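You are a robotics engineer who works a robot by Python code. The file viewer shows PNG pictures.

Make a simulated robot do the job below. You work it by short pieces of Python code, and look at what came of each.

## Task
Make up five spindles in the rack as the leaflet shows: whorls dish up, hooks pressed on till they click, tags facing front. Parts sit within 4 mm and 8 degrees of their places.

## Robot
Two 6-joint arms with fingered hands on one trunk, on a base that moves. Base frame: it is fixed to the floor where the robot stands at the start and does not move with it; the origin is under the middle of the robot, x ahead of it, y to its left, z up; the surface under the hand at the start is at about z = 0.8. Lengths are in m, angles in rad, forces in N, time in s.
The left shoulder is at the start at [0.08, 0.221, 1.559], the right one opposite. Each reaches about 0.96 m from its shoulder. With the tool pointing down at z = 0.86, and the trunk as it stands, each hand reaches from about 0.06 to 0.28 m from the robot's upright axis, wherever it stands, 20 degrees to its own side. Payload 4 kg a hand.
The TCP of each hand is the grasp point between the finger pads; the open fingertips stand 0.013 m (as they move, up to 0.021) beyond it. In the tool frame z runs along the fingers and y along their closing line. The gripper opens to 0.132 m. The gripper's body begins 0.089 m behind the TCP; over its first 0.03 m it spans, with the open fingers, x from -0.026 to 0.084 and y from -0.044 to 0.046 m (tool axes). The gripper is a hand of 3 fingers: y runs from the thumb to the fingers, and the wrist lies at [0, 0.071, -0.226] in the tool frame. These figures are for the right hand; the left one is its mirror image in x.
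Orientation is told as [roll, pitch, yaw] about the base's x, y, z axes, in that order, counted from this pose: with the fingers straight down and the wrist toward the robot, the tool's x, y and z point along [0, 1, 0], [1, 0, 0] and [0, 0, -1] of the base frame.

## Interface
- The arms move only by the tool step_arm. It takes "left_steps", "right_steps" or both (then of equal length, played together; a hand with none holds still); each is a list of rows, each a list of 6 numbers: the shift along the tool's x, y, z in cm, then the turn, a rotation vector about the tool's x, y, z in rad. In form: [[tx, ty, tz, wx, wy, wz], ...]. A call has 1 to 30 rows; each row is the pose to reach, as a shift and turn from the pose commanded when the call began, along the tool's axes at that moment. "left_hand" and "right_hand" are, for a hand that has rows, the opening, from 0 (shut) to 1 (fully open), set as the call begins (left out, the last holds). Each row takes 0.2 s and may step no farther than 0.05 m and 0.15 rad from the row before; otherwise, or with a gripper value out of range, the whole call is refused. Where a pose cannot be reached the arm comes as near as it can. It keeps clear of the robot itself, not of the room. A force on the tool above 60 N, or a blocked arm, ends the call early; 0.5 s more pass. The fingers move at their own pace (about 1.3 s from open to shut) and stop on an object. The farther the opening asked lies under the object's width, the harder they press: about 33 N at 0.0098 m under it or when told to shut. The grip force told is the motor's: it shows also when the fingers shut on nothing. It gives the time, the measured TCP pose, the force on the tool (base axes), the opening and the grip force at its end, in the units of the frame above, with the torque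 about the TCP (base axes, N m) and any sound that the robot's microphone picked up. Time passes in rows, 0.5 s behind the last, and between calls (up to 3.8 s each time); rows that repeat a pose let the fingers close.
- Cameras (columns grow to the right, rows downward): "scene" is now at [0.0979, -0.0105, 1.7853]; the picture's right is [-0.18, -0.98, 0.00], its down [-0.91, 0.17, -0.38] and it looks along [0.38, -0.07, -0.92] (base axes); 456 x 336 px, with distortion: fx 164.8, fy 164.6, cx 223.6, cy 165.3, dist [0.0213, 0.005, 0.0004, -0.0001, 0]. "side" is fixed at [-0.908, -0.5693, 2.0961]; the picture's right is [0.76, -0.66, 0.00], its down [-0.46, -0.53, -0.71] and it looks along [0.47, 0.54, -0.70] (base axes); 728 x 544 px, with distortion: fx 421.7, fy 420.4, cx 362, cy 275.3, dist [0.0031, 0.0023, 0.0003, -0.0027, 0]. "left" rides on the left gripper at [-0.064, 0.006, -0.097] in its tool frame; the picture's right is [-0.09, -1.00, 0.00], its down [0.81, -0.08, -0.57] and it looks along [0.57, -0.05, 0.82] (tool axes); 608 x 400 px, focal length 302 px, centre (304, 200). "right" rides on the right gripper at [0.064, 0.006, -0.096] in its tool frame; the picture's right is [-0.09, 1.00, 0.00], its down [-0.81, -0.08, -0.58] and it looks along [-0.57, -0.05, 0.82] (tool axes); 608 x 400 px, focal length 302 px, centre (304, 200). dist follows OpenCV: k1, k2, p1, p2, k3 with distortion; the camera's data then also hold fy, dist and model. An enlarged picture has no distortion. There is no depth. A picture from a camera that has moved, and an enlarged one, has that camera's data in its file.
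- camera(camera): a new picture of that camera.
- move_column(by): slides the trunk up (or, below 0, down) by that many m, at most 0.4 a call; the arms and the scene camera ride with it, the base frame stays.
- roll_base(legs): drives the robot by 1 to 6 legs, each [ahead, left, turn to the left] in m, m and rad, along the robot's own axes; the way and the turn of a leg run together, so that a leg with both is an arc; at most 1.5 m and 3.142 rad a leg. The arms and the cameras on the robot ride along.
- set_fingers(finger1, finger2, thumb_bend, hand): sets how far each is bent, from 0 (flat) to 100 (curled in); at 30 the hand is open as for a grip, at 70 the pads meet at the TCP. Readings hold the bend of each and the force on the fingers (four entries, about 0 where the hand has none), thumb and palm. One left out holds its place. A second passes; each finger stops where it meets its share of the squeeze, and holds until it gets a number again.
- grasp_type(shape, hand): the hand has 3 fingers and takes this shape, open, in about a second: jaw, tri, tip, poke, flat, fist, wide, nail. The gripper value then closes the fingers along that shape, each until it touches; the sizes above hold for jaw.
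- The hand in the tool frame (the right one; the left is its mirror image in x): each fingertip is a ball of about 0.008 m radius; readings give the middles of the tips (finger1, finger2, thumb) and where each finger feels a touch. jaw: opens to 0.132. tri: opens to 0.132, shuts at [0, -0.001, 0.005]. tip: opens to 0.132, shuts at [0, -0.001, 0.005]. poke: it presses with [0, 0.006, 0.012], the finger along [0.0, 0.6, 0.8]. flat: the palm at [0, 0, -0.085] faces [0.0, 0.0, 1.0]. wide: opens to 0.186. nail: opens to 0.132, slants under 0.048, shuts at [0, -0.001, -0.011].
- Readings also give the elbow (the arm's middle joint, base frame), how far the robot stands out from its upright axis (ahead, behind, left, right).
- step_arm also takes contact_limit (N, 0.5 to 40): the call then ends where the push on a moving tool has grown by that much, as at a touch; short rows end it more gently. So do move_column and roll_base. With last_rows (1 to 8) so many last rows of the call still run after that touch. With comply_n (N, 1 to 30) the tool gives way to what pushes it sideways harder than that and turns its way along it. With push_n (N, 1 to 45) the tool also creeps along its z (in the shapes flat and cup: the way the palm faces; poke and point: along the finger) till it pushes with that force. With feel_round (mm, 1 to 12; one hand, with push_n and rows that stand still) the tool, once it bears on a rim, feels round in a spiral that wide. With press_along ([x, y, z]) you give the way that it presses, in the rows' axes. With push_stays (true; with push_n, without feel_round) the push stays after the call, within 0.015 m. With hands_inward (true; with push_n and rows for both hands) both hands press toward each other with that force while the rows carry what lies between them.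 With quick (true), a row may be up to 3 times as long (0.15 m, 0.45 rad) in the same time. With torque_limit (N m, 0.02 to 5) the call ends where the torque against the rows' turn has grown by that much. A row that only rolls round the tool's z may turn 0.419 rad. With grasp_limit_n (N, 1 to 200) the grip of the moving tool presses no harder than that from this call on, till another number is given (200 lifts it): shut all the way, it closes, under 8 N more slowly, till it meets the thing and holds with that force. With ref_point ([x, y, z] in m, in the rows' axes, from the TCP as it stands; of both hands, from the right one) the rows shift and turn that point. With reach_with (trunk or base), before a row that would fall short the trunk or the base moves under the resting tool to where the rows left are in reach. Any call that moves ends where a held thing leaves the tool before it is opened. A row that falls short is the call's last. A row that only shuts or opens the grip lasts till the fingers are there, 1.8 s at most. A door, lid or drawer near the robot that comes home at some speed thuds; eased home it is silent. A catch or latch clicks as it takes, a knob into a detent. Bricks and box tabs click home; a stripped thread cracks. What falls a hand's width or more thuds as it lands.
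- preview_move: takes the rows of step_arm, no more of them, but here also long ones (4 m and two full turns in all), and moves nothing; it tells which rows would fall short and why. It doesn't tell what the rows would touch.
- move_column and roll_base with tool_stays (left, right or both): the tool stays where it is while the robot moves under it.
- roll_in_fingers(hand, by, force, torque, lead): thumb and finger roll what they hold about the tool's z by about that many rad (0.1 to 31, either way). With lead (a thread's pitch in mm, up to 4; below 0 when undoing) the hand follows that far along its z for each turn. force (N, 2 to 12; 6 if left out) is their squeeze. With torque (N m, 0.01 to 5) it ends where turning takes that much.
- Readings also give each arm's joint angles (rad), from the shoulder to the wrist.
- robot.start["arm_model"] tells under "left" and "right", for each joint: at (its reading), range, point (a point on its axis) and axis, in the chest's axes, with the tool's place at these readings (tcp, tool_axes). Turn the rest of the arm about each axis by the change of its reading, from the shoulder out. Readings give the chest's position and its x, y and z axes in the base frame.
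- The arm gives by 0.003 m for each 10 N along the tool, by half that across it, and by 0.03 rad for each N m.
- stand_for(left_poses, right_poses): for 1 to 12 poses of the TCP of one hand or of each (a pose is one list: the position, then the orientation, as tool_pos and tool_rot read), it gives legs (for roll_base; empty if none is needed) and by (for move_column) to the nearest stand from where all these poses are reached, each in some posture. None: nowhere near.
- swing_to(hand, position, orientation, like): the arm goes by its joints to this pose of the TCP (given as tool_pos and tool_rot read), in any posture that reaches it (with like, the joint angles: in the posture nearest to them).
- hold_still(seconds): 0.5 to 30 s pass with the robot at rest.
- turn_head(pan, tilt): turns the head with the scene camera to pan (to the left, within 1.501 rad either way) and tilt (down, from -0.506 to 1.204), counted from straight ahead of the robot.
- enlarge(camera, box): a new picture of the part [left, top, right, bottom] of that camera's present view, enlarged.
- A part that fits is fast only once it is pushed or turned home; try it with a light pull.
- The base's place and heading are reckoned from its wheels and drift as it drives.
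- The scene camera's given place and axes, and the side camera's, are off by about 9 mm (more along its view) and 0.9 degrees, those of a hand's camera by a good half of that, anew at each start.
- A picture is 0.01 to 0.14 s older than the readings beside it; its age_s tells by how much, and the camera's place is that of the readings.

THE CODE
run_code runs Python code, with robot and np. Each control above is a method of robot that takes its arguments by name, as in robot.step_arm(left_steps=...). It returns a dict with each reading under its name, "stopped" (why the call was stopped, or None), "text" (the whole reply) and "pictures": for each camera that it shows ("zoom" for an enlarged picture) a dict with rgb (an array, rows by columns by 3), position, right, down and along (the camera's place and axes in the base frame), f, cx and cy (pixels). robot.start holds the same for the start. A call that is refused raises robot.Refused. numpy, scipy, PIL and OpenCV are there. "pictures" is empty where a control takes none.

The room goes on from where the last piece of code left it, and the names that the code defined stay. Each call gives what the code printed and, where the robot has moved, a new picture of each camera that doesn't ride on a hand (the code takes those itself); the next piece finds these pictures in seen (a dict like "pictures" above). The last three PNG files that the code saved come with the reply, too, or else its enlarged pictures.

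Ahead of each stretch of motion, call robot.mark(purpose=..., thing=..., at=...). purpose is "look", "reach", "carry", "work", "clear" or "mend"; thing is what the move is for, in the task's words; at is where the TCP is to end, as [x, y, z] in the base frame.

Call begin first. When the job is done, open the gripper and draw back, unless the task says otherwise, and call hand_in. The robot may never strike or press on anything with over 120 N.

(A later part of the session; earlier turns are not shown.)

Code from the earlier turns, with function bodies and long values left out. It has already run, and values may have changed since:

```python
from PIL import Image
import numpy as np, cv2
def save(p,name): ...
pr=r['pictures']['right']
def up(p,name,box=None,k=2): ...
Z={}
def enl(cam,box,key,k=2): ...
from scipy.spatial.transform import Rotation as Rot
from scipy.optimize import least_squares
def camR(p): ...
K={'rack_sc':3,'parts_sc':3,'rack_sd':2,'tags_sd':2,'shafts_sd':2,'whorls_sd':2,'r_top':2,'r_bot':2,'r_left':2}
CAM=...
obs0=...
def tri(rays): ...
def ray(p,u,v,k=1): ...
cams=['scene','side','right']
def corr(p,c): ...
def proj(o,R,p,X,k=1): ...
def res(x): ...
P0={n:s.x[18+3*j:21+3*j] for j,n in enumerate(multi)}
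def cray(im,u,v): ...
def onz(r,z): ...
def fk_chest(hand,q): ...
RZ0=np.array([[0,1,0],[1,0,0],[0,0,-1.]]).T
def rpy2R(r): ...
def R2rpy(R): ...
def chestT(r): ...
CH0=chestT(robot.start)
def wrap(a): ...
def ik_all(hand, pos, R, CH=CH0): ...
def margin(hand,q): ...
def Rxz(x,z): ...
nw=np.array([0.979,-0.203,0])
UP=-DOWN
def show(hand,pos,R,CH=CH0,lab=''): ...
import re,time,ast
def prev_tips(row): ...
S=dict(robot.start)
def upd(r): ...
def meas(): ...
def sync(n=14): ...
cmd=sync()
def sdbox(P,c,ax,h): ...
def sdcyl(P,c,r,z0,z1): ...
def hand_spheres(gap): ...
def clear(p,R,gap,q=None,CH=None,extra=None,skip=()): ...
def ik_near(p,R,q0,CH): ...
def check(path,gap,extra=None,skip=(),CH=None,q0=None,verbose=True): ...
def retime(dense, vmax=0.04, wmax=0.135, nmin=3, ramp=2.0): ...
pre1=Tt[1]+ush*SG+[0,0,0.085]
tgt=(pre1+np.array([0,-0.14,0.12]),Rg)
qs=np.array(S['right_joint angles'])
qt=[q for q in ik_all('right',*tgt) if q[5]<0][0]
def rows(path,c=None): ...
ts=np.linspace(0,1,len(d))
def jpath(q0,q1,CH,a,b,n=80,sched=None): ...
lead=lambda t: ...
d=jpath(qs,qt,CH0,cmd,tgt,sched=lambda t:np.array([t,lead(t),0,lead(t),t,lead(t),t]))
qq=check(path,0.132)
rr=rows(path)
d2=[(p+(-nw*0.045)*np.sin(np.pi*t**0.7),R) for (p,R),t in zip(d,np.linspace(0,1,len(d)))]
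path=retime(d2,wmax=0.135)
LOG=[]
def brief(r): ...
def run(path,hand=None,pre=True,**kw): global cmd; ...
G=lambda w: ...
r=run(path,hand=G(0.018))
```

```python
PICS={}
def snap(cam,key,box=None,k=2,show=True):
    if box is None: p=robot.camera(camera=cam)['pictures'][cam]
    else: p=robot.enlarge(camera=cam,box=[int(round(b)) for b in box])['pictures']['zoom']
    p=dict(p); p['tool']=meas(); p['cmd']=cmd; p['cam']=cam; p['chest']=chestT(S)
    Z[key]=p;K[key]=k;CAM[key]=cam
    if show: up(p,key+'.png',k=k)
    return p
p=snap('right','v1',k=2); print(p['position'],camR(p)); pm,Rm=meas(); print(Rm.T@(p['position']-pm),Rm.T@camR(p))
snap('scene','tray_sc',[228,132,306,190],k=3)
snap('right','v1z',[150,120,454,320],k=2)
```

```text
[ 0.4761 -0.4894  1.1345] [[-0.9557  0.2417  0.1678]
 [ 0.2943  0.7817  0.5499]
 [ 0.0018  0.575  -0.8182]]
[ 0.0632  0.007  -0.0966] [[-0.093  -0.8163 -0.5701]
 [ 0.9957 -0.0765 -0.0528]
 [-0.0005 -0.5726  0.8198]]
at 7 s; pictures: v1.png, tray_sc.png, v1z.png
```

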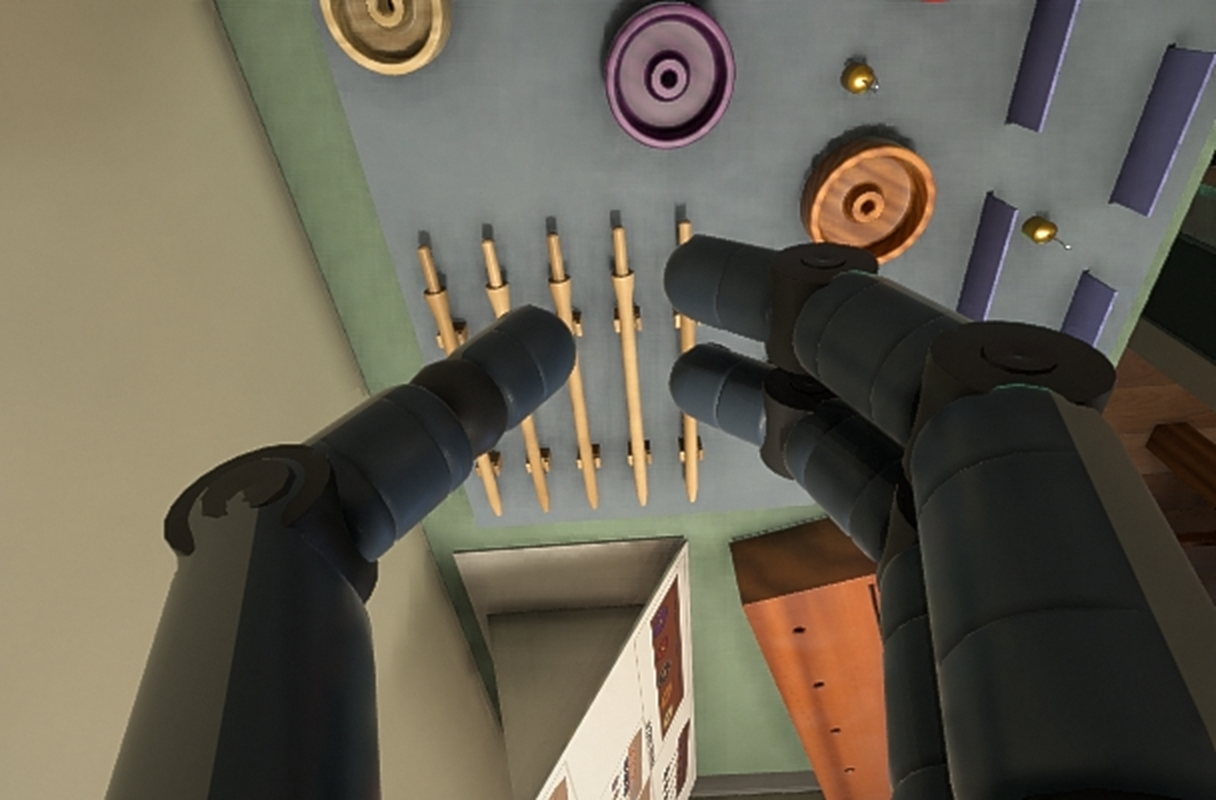

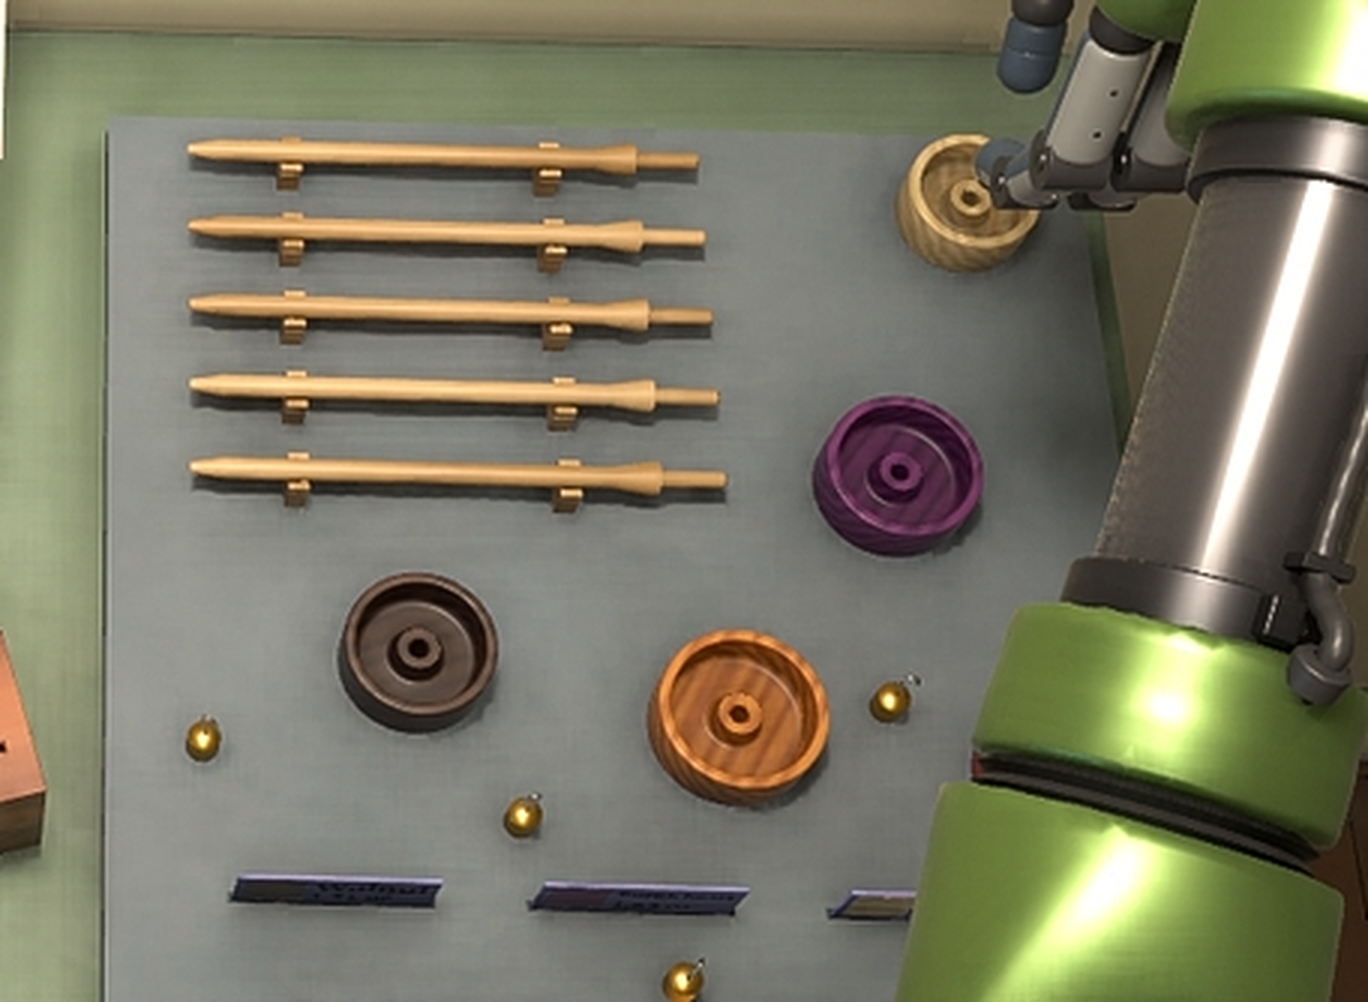

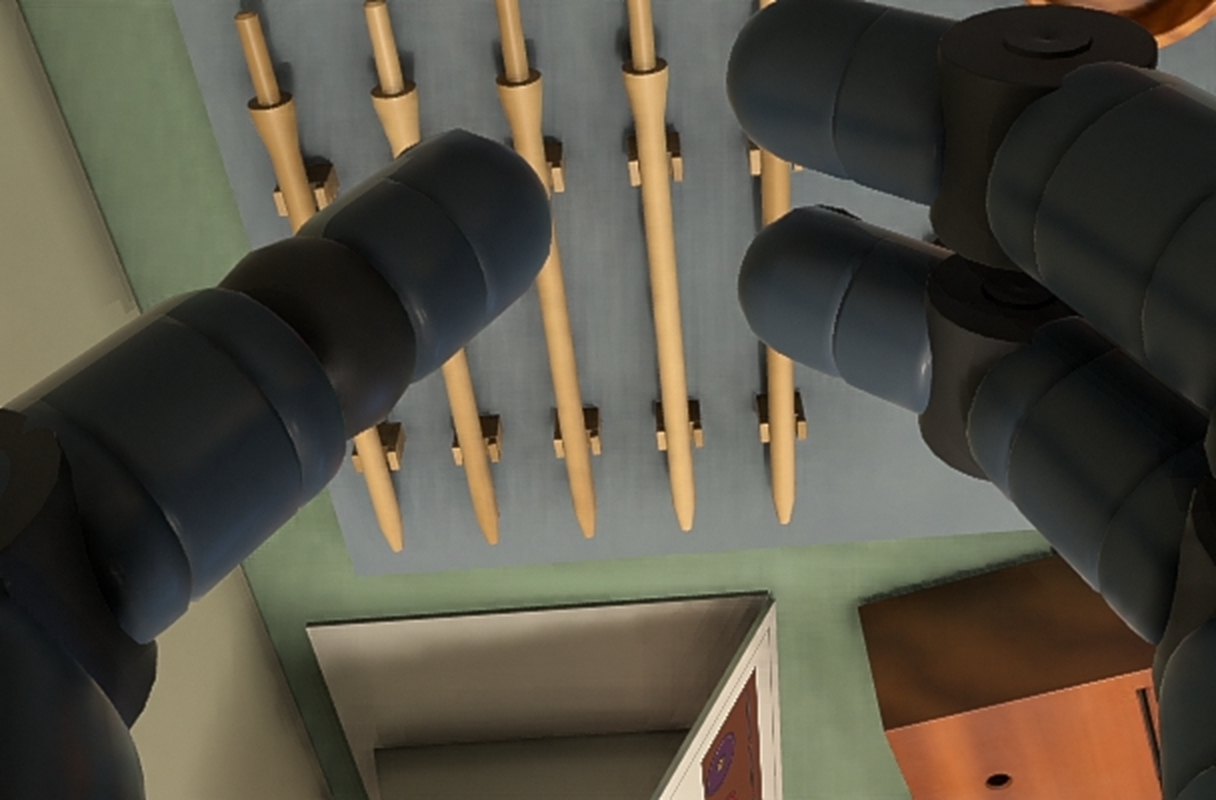

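```python
MO=np.array([0.064,0.006,-0.0963]); MR=Rot.from_matrix(np.array([[-0.0925,-0.8150,-0.5720],[0.9957,-0.0755,-0.0535],[0.0,-0.5745,0.8185]])).as_matrix()
def tray_(key,u,v):
    p=Z[key];k=K[key]; d=MR@np.array([(u/k-p['cx'])/p['f'],(v/k-p['cy'])/p['f'],1]); return MO,d
def onx(r,x): o,d=r; return o+d*(x-o[0])/d[0]
print('f1 tip',onx(tray_('v1',707,279),0.012),'f1 j2',onx(tray_('v1',822,261),0.021),'f1 j1',onx(tray_('v1',1015,352),0.023))
print('f2 tip',onx(tray_('v1',705,381),-0.012),'f2 j2',onx(tray_('v1',800,385),-0.003))
print('th tip',onx(tray_('v1',536,346),0),'th j2',onx(tray_('v1',457,400),0.0),'th j1',onx(tray_('v1',245,490),0.011))
snap('side','hand2_sd',[610,205,700,300],k=2)
snap('right','v1t',[270,0,608,130],k=2)
snap('right','v1b',[300,250,500,400],k=2)
```

```text
f1 tip [0.012  0.0213 0.0182] f1 j2 [0.021  0.0386 0.0017] f1 j1 [ 0.023   0.0509 -0.0341]
f2 tip [-0.012   0.0207  0.017 ] f2 j2 [-0.003   0.0365 -0.0003]
th tip [ 0.     -0.0157  0.0177] th j2 [ 0.     -0.0292 -0.0009] th j1 [ 0.011  -0.0491 -0.0354]
at 7 s; pictures: hand2_sd.png, v1t.png, v1b.png
```

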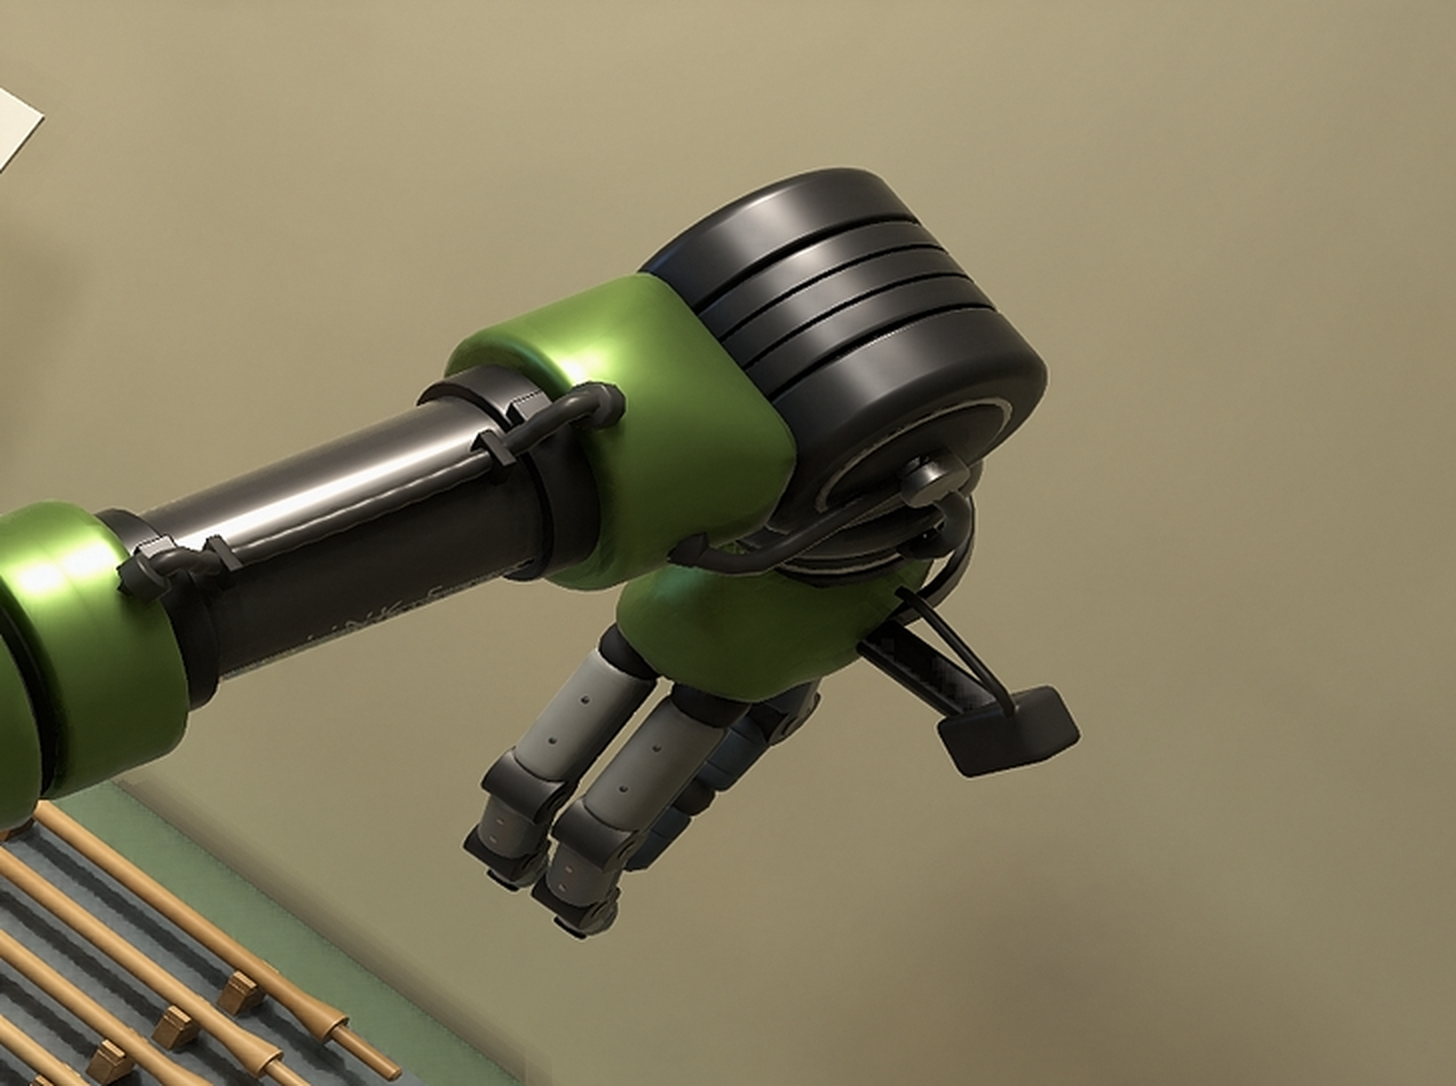

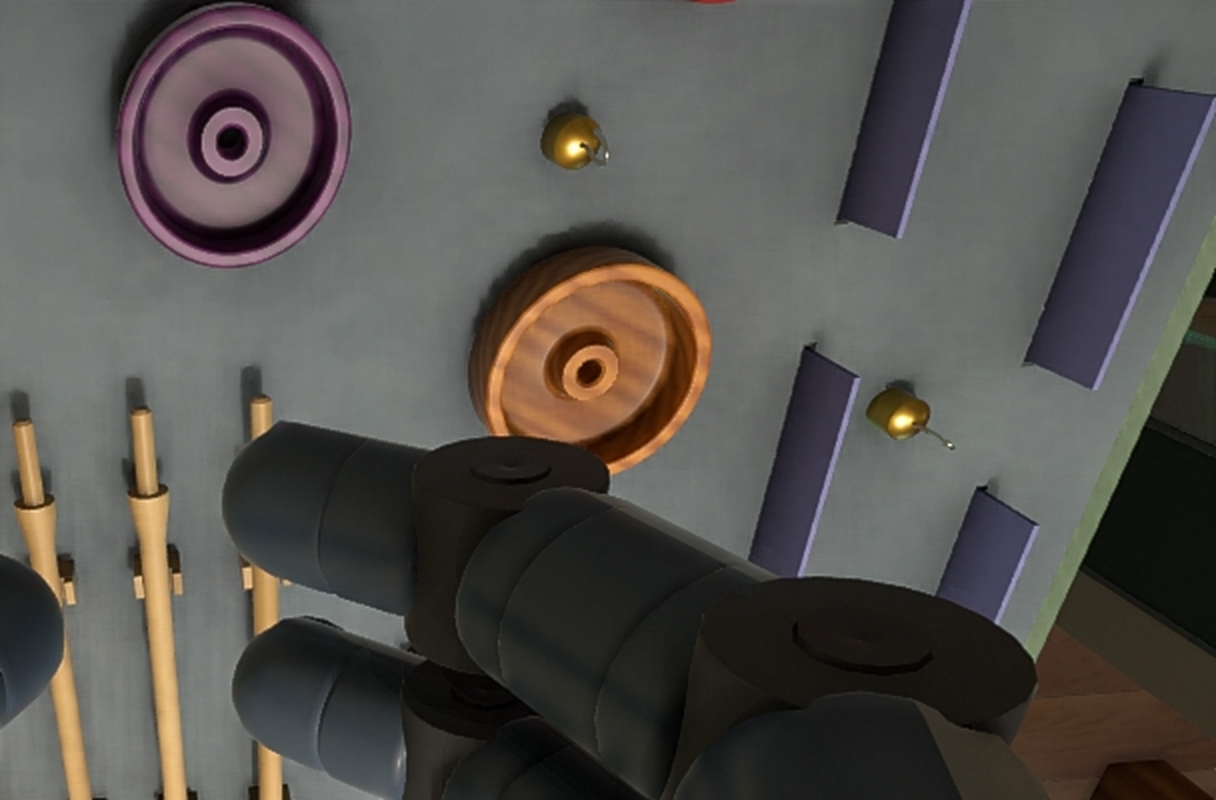

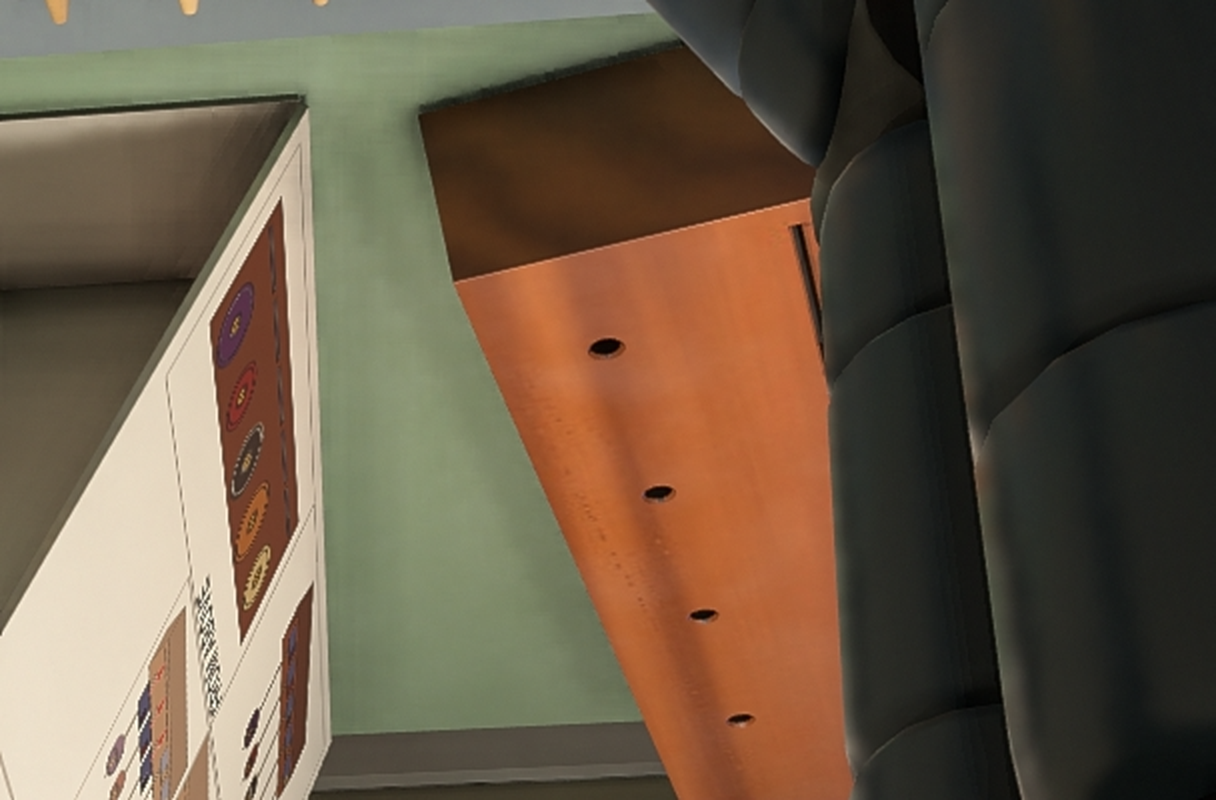

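```python
obs={k:dict(v) for k,v in obs0.items()}
obs['r_top']['trayBL']=(1190,87)
obs['v1t']=dict(Wpur=(232,142),Wor=(590,372),gPurB=(859,378),gMapA=(901,237),gPadA=(1098,389),gCofB=(1038,525),E1=(261,400),E2=(141,412),E3=(23,424))
obs['v1z']=dict(T1=(785,522),T2=(686,529),T3=(589,535),T4=(493,541),T5=(398,549),E4=(374,5),E5=(246,16),trayBL=(356,574))
obs['v1b']=dict(H5=(606,348),H4=(658,493),H3=(704,615),H2=(740,720),cBR=(456,283))
obs['tray_sc']=dict(T1=(191,467),T2=(190,384),T3=(190,304),T4=(189,226),T5=(188,150),E1=(727,480),E2=(719,397),E3=(712,317),E4=(705,238),E5=(698,162),Wpur=(900,472),Wor=(739,713),Wwal=(419,649),Wmap=(970,198),trayBL=(108,118))
VIEW={k:'s0' for k in ['rack_sc','parts_sc']}; VIEW.update({k:'side' for k in ['rack_sd','tags_sd','shafts_sd','whorls_sd']}); VIEW.update({k:'h0' for k in ['r_top','r_bot','r_left']}); VIEW.update(v1t='h1',v1z='h1',v1b='h1',tray_sc='s1')
tipobs=[('v1z',(803,72),S['right_fingertips'][0]),('v1z',(806,283),S['right_fingertips'][1]),('v1z',(478,208),S['right_fingertips'][2])]
GROUPS=[['T1','T2','T3','T4','T5','E1','E2','E3','E4','E5'],['H1','H2','H3','H4','H5','cBR','cFR','cBL','cFL']+['S%d%s'%(i,a) for i in range(1,6) for a in 'ab'],['g'+a+b for a in ['Wal','Pur','Map','Cof','Pad'] for b in 'AB'],['Wwal','Wor','Wred','Wpur','Wmap'],['trayBL','trayBR']]
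def BA(obs,usetips=True,verbose=True):
    nm={}
    for im,o in obs.items():
        for n,uv in o.items(): nm.setdefault(n,[]).append((im,np.array(uv,float)))
    ing={n for g in GROUPS for n in g}
    pts=[n for n in nm if len({VIEW[i] for i,_ in nm[n]})>1 or n in ing]
    views=sorted({VIEW[i] for i in obs if VIEW[i]!='side'})
    X=[]
    for n in pts:
        if n in P0: X.append(P0[n])
        elif len({VIEW[i] for i,_ in nm[n]})>1: X.append(tri([ray(Z[i],*uv,K[i]) for i,uv in nm[n]]))
        else: X.append(onz(ray(Z[nm[n][0][0]],*nm[n][0][1],K[nm[n][0][0]]),0.862))
    nv=len(views); off=18+6*nv+3
    Rs={im:camR(Z[im]) for im in obs}
    def pose(im,x):
        c=x[6*cams.index(CAM[im]):][:6]; R=Rs[im]; o=np.array(Z[im]['position'])+R@c[:3]; R=R@Rot.from_rotvec(c[3:]).as_matrix()
        if VIEW[im]!='side':
            e=x[18+6*views.index(VIEW[im]):][:6]; o=o+e[:3]; R=Rot.from_rotvec(e[3:]).as_matrix()@R
        return o,R
    def res(x,detail=False):
        P={n:x[off+3*j:off+3*j+3] for j,n in enumerate(pts)}; r=[]; PO={im:pose(im,x) for im in obs}; dr=x[off-3:off]; det=[]
        for n in pts:
            for im,uv in nm[n]:
                Xp=P[n]
                if VIEW[im] in OLD: Xp=Rot.from_rotvec([0,0,dr[2]]).apply(Xp-[0.45,-0.1,0])+[0.45+dr[0],-0.1+dr[1],0]
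                e=(proj(*PO[im],Z[im],Xp,K[im])-uv); r+=list(e/1.3); det.append((n,im,e))
        for i,c in enumerate(cams):
            s=0.6 if c=='right' else 1
            r+=list(x[6*i:6*i+3]/(np.array([.005,.005,.008])*s))+list(x[6*i+3:6*i+6]/(0.009*s))
        for j,v in enumerate(views):
            e=x[18+6*j:24+6*j]; sc=3 if v=='h0' else 1; r+=list(e[:3]/(0.0006*sc))+list(e[3:]/(0.0018*sc))
        r+=list(dr/0.02)
        for g in GROUPS:
            zz=np.array([P[n][2] for n in g if n in P]); r+=list((zz-zz.mean())/0.0003)
        c=x[12:18]; o=MO+MR@c[:3]; R=MR@Rot.from_rotvec(c[3:]).as_matrix()
        for im,uv,tp in tipobs:
            e=proj(o,R,Z[im],np.array(tp),K[im])-uv; det.append(('tip',im,e))
            if usetips: r+=list(e/(0.0008*Z[im]['f']*K[im]/0.12))
        return det if detail else np.array(r)
    s=least_squares(res,np.concatenate([np.zeros(off)]+X),x_scale=0.001)
    P={n:s.x[off+3*j:off+3*j+3] for j,n in enumerate(pts)}
    if verbose:
        print('cost',s.cost); print(s.x[:18].reshape(3,6)); print(views); print(s.x[18:off-3].reshape(-1,6)); print('drift',s.x[off-3:off])
        print([(n,im,np.round(e,1)) for n,im,e in res(s.x,True) if np.abs(e).max()>3])
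        cov=np.linalg.inv(s.jac.T@s.jac); print('sd hand',np.sqrt(np.diag(cov))[12:18])
    return s.x,P,{im:pose(im,s.x) for im in obs}
OLD=set()
for ut in (False,True):
    x,P,PO=BA(obs,ut); print(MR@x[12:15]); print({n:P[n] for n in ['T1','E1','T5','H1','H5','Wpur','trayBL']})
```

```text
cost 49.40095671444237
[[ 0.0013  0.0035 -0.005   0.0071 -0.0026  0.0014]
 [-0.0007  0.008   0.0016 -0.0025 -0.0082  0.0025]
 [-0.0022  0.0044  0.0015 -0.0047 -0.0055  0.007 ]]
['h0', 'h1', 's0', 's1']
[[-0.     -0.0003  0.0013  0.0059 -0.0005 -0.0006]
 [ 0.0001  0.0001 -0.0001  0.0011 -0.0004 -0.0009]
 [-0.0001 -0.      0.0001  0.0001 -0.     -0.0002]
 [ 0.      0.     -0.     -0.     -0.0003  0.0002]]
drift [-0. -0.  0.]
[('tip', 'v1z', array([12.3, 12.2])), ('tip', 'v1z', array([12.4, 15.4])), ('tip', 'v1z', array([-14.8,  26.6]))]
sd hand [0.0011 0.0021 0.0027 0.002  0.0027 0.0028]
[-0.0042 -0.0026 -0.0013]
{'T1': array([ 0.5144, -0.1821,  0.8347]), 'E1': array([ 0.4735, -0.3748,  0.8349]), 'T5': array([ 0.6476, -0.2104,  0.8348]), 'H1': array([0.4417, 0.2771, 0.8633]), 'H5': array([ 0.4649, -0.0513,  0.8631]), 'Wpur': array([ 0.4653, -0.4397,  0.8338]), 'trayBL': array([ 0.6779, -0.1862,  0.817 ])}
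cost 52.406074904077805
[[ 0.0019  0.0026 -0.0086  0.0077 -0.0028  0.001 ]
 [-0.0004  0.0063 -0.0011 -0.0021 -0.0082  0.0019]
 [-0.0021  0.0065 -0.0022 -0.0047 -0.0054  0.0064]]
['h0', 'h1', 's0', 's1']
[[-0.0003 -0.0009  0.0013  0.0059 -0.0009 -0.0007]
 [ 0.0001  0.0002 -0.0001  0.0011 -0.0005 -0.001 ]
 [-0.0001 -0.      0.0001  0.0001 -0.     -0.0002]
 [ 0.      0.     -0.     -0.     -0.0003  0.0002]]
drift [-0.  0.  0.]
[('tip', 'v1z', array([ 5.4, -3.2])), ('tip', 'v1z', array([ 6. , -4.4])), ('tip', 'v1z', array([-10.9,   7.5]))]
sd hand [0.0006 0.0006 0.0016 0.002  0.0027 0.0027]
[-0.0039 -0.0025 -0.0055]
{'T1': array([ 0.5143, -0.1824,  0.8389]), 'E1': array([ 0.4734, -0.3751,  0.8391]), 'T5': array([ 0.6474, -0.2107,  0.8391]), 'H1': array([0.4413, 0.2766, 0.8675]), 'H5': array([ 0.4646, -0.0516,  0.8673]), 'Wpur': array([ 0.4652, -0.4399,  0.838 ]), 'trayBL': array([ 0.6777, -0.1864,  0.8213])}
at 7 s; pictures: none, as the robot has not moved
```

```python
Z['v0']=pr;K['v0']=1;CAM['v0']='right'
from PIL import ImageDraw
def crop(key,box,k,marks=(),name=None,gamma=1.0):
    a=np.asarray(Z[key]['rgb']).astype(float)/255; im=Image.fromarray((a**gamma*255).astype(np.uint8)).crop(box); im=im.resize((int(im.width*k),int(im.height*k)),Image.BICUBIC)
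    d=ImageDraw.Draw(im)
    for (u,v,r,col) in marks:
        U,V=(u-box[0])*k,(v-box[1])*k; d.ellipse([U-r*k,V-r*k,U+r*k,V+r*k],outline=col); d.line([U-3,V,U+3,V],fill=col); d.line([U,V-3,U,V+3],fill=col)
    if name: im.save(name)
    return im
def tile(ims,name):
    W=sum(i.width for i in ims);Hh=max(i.height for i in ims); o=Image.new('RGB',(W,Hh)); xx=0
    for i in ims: o.paste(i,(xx,0)); xx+=i.width
    o.save(name)
sols={ut:BA(obs,ut,False) for ut in (False,True)}
def tipmarks(key,tips):
    M=[]
    for ut,col in ((False,'red'),(True,'lime')):
        c=sols[ut][0][12:18]; o=MO+MR@c[:3]; R=MR@Rot.from_rotvec(c[3:]).as_matrix()
        for t in tips:
            uv=proj(o,R,Z[key],np.array(t)); M.append((*uv,0.008*Z[key]['f']/(R.T@(np.array(t)-o))[2],col))
    return M
m=tipmarks('v0',robot.start['right_fingertips'])
tile([crop('v0',(70,150,170,260),6,m,gamma=0.6),crop('v0',(460,90,570,220),6,m,gamma=0.6)],'a.png')
crop('v1z',(150,0,500,230),3.5,tipmarks('v1z',S['right_fingertips']),'b.png',gamma=0.6)
def wmarks(key,pos,R,tips):
    M=[]
    for ut,col in ((False,'red'),(True,'lime')):
        o,Rc=corr(Z[key],sols[ut][0][6*cams.index(CAM[key]):][:6])
        for t in tips:
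            X=pos+R@np.array(t); uv=proj(o,Rc,Z[key],X); M.append((*uv,0.008*Z[key]['f']/(Rc.T@(X-o))[2],col))
    return M
p0=np.array([0.6001,-0.2202,0.9437])
tile([crop('shafts_sd',(180,0,280,70),6,wmarks('shafts_sd',p0,RZ0,robot.start['right_fingertips']),gamma=0.7),crop('hand2_sd',(220,370,360,490),5,wmarks('hand2_sd',*meas(),S['right_fingertips']),gamma=0.7)],'c.png')
```

```text
at 7 s; pictures: a.png, b.png, c.png
```

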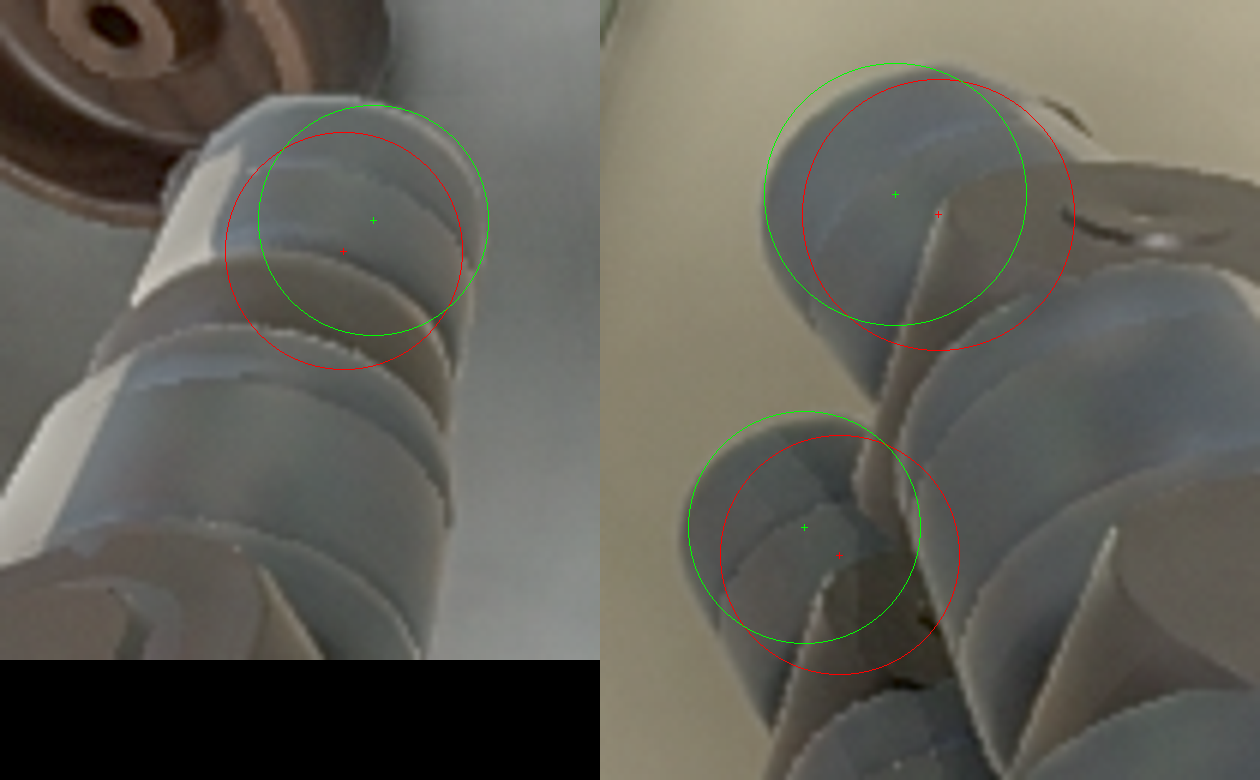

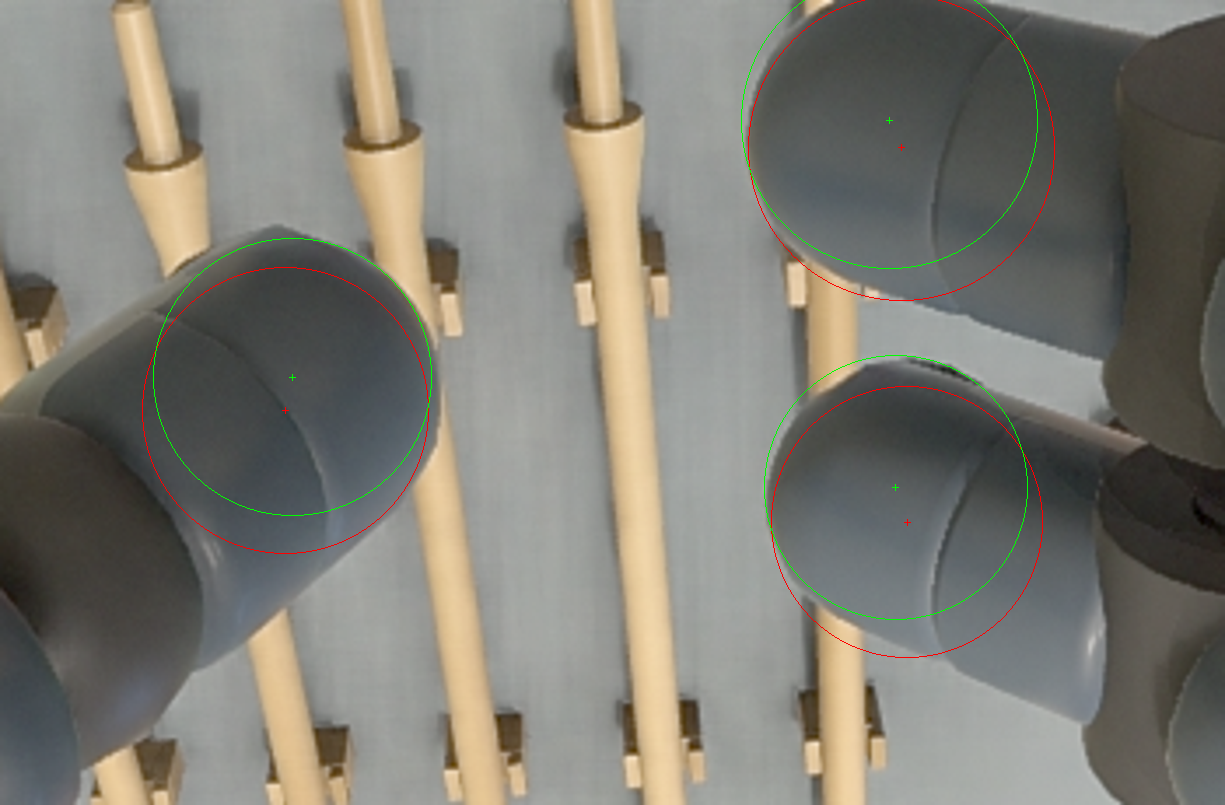

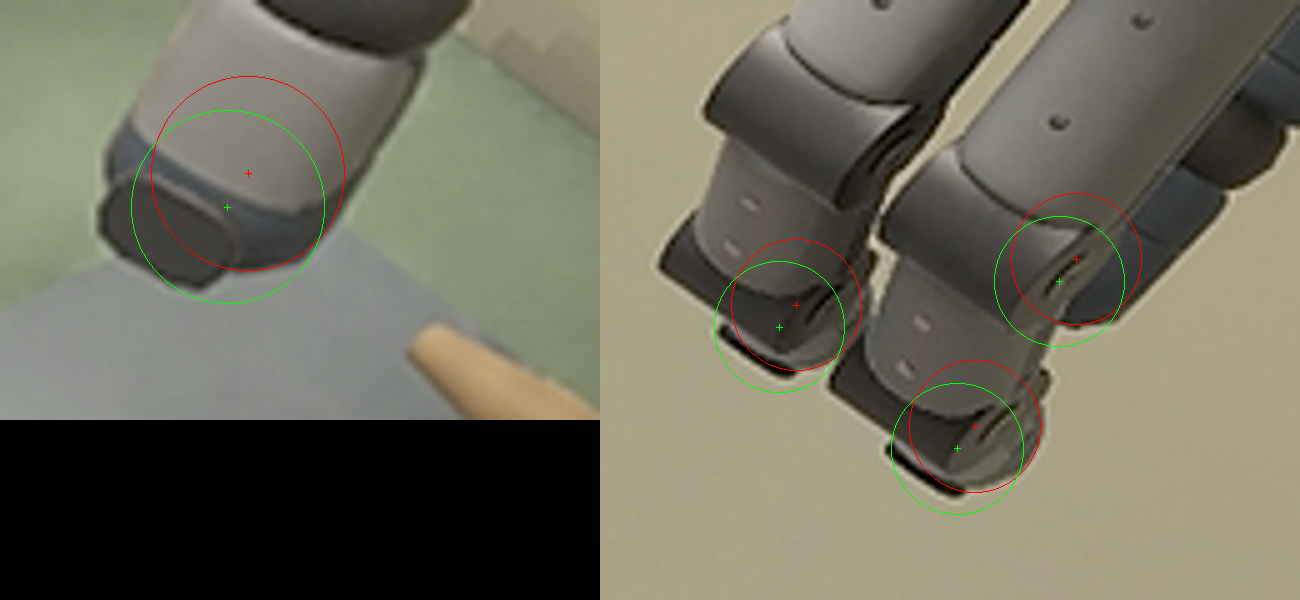

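```python
robot.mark(purpose='reach',thing='first shaft',at=list(map(float,pre1)))
r=upd(robot.roll_base(legs=[[0,0.14,0]])); print(r['stopped'],r['robot x, y, heading'],r['right_tool_pos'])
r=upd(robot.move_column(by=-0.12)); cmd=sync(); brief(r); print(r['robot x, y, heading'],r['chest position'],r['left_tool_pos'],cmd[0],R2rpy(cmd[1]))
snap('right','v2',k=2)
snap('right','v2a',[100,0,404,200],k=2)
snap('right','v2b',[200,200,504,400],k=2)
```

```text
None [0.0002, 0.1414, 0.0] [0.4962, -0.2862, 1.0396]
t=11.1 stopped: None pos [ 0.4938 -0.2891  0.9173] d(mm) [-2.  -0.7 -0.9] dR [-0.003  0.001 -0.001] F [-0.4, 0.4, -0.6] T [-0.02, -0.01, -0.03] gap 0.0182 grip 0.1
[0.0002, 0.1411, 0.0] [0.0031, 0.1394, 1.44] [0.5676, 0.5389, 0.8239] [ 0.4958 -0.2884  0.9182] [-0.001  -0.0012  2.9358]
at 11 s; pictures: scene, side, v2.png, v2a.png, v2b.png
```

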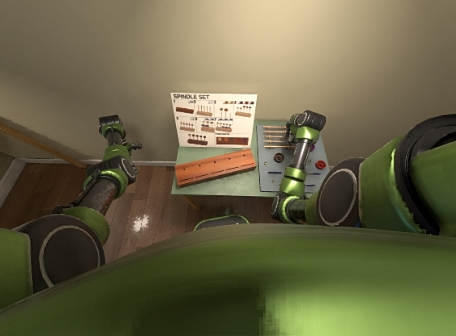

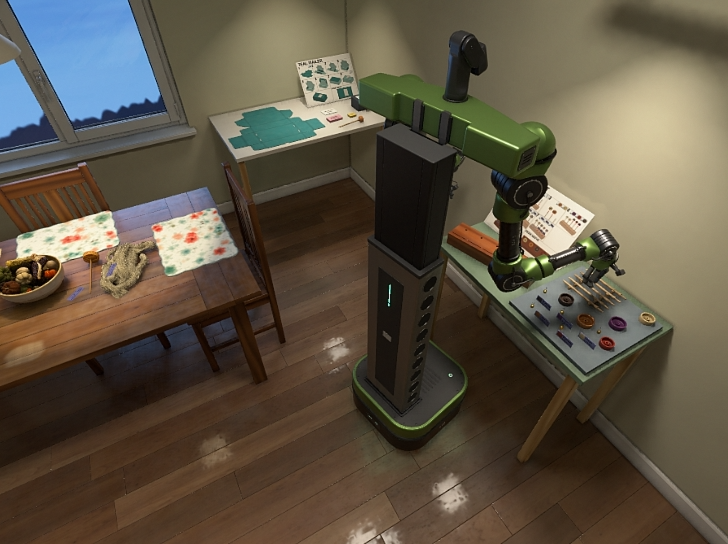

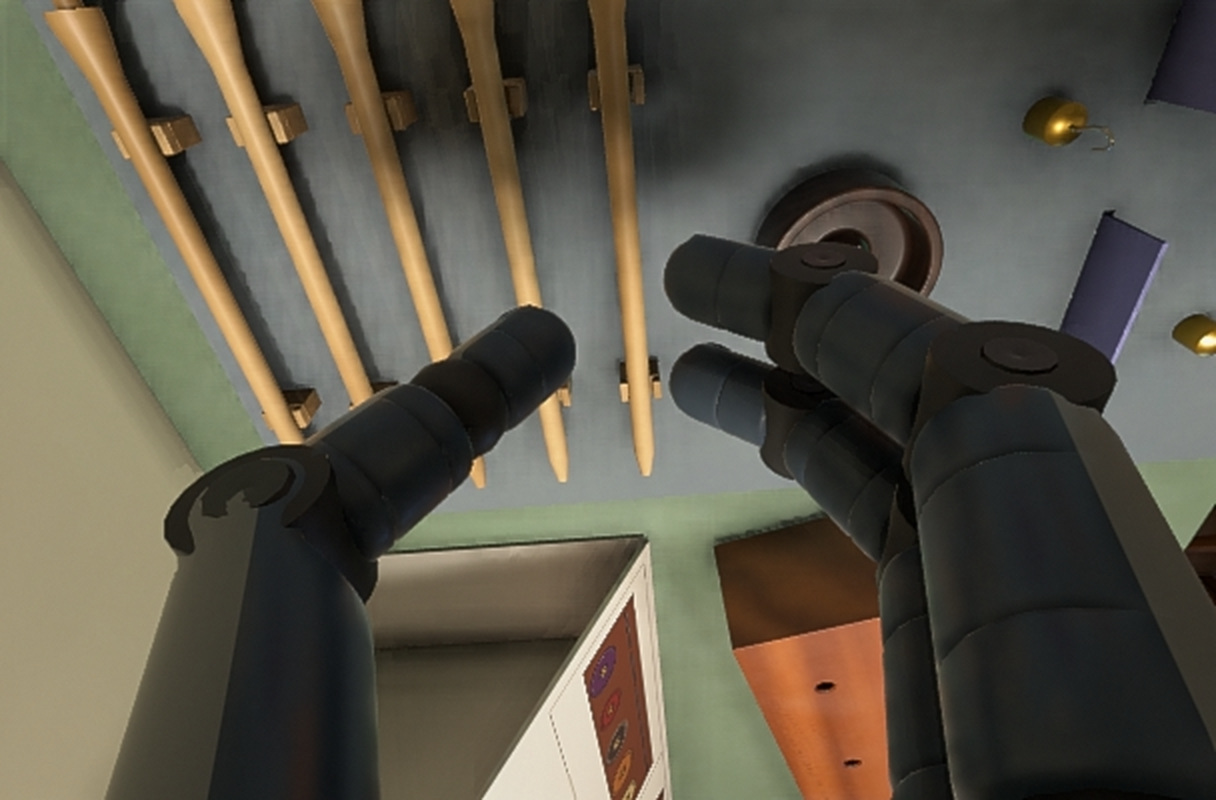

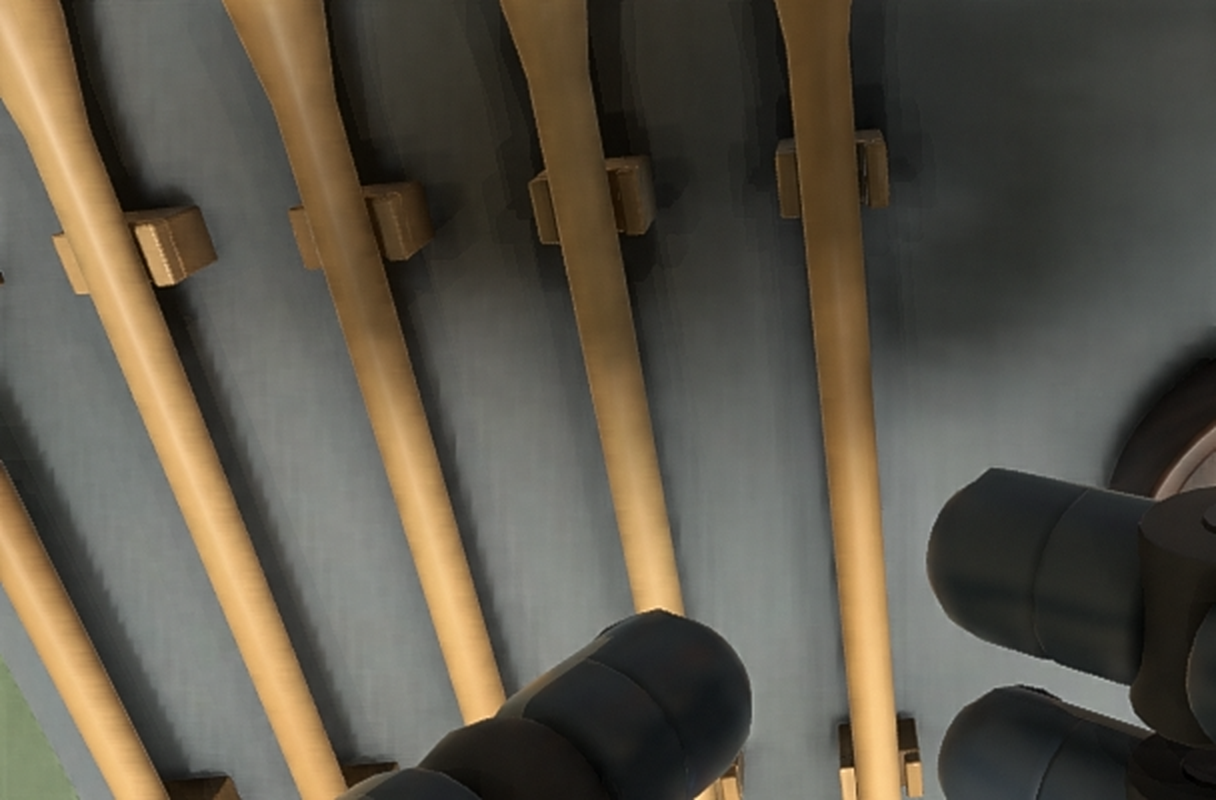

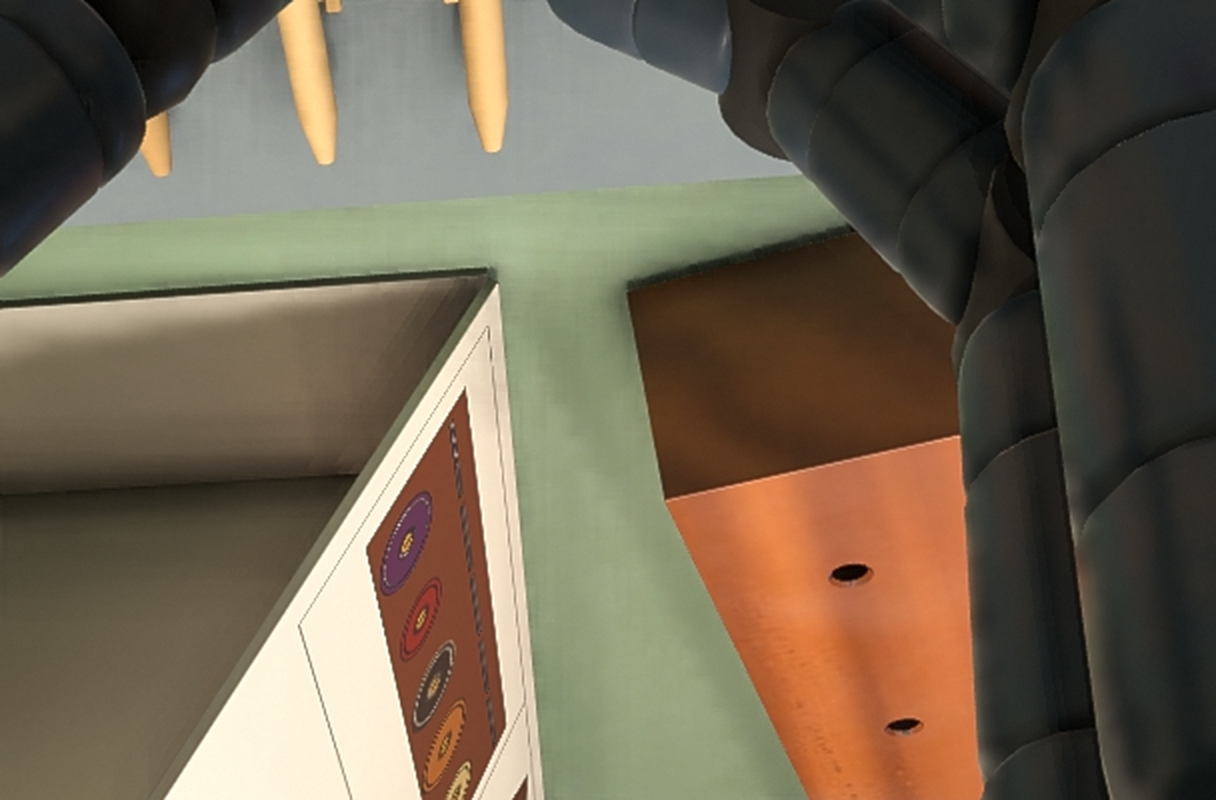

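```python
snap('scene','rack_sc2',[172,138,262,204],k=3)
snap('side','rack_sd2',[440,215,520,275],k=2)
snap('scene','above_sc',[212,126,254,152],k=3)
```

```text
at 11 s; pictures: rack_sc2.png, rack_sd2.png, above_sc.png
```

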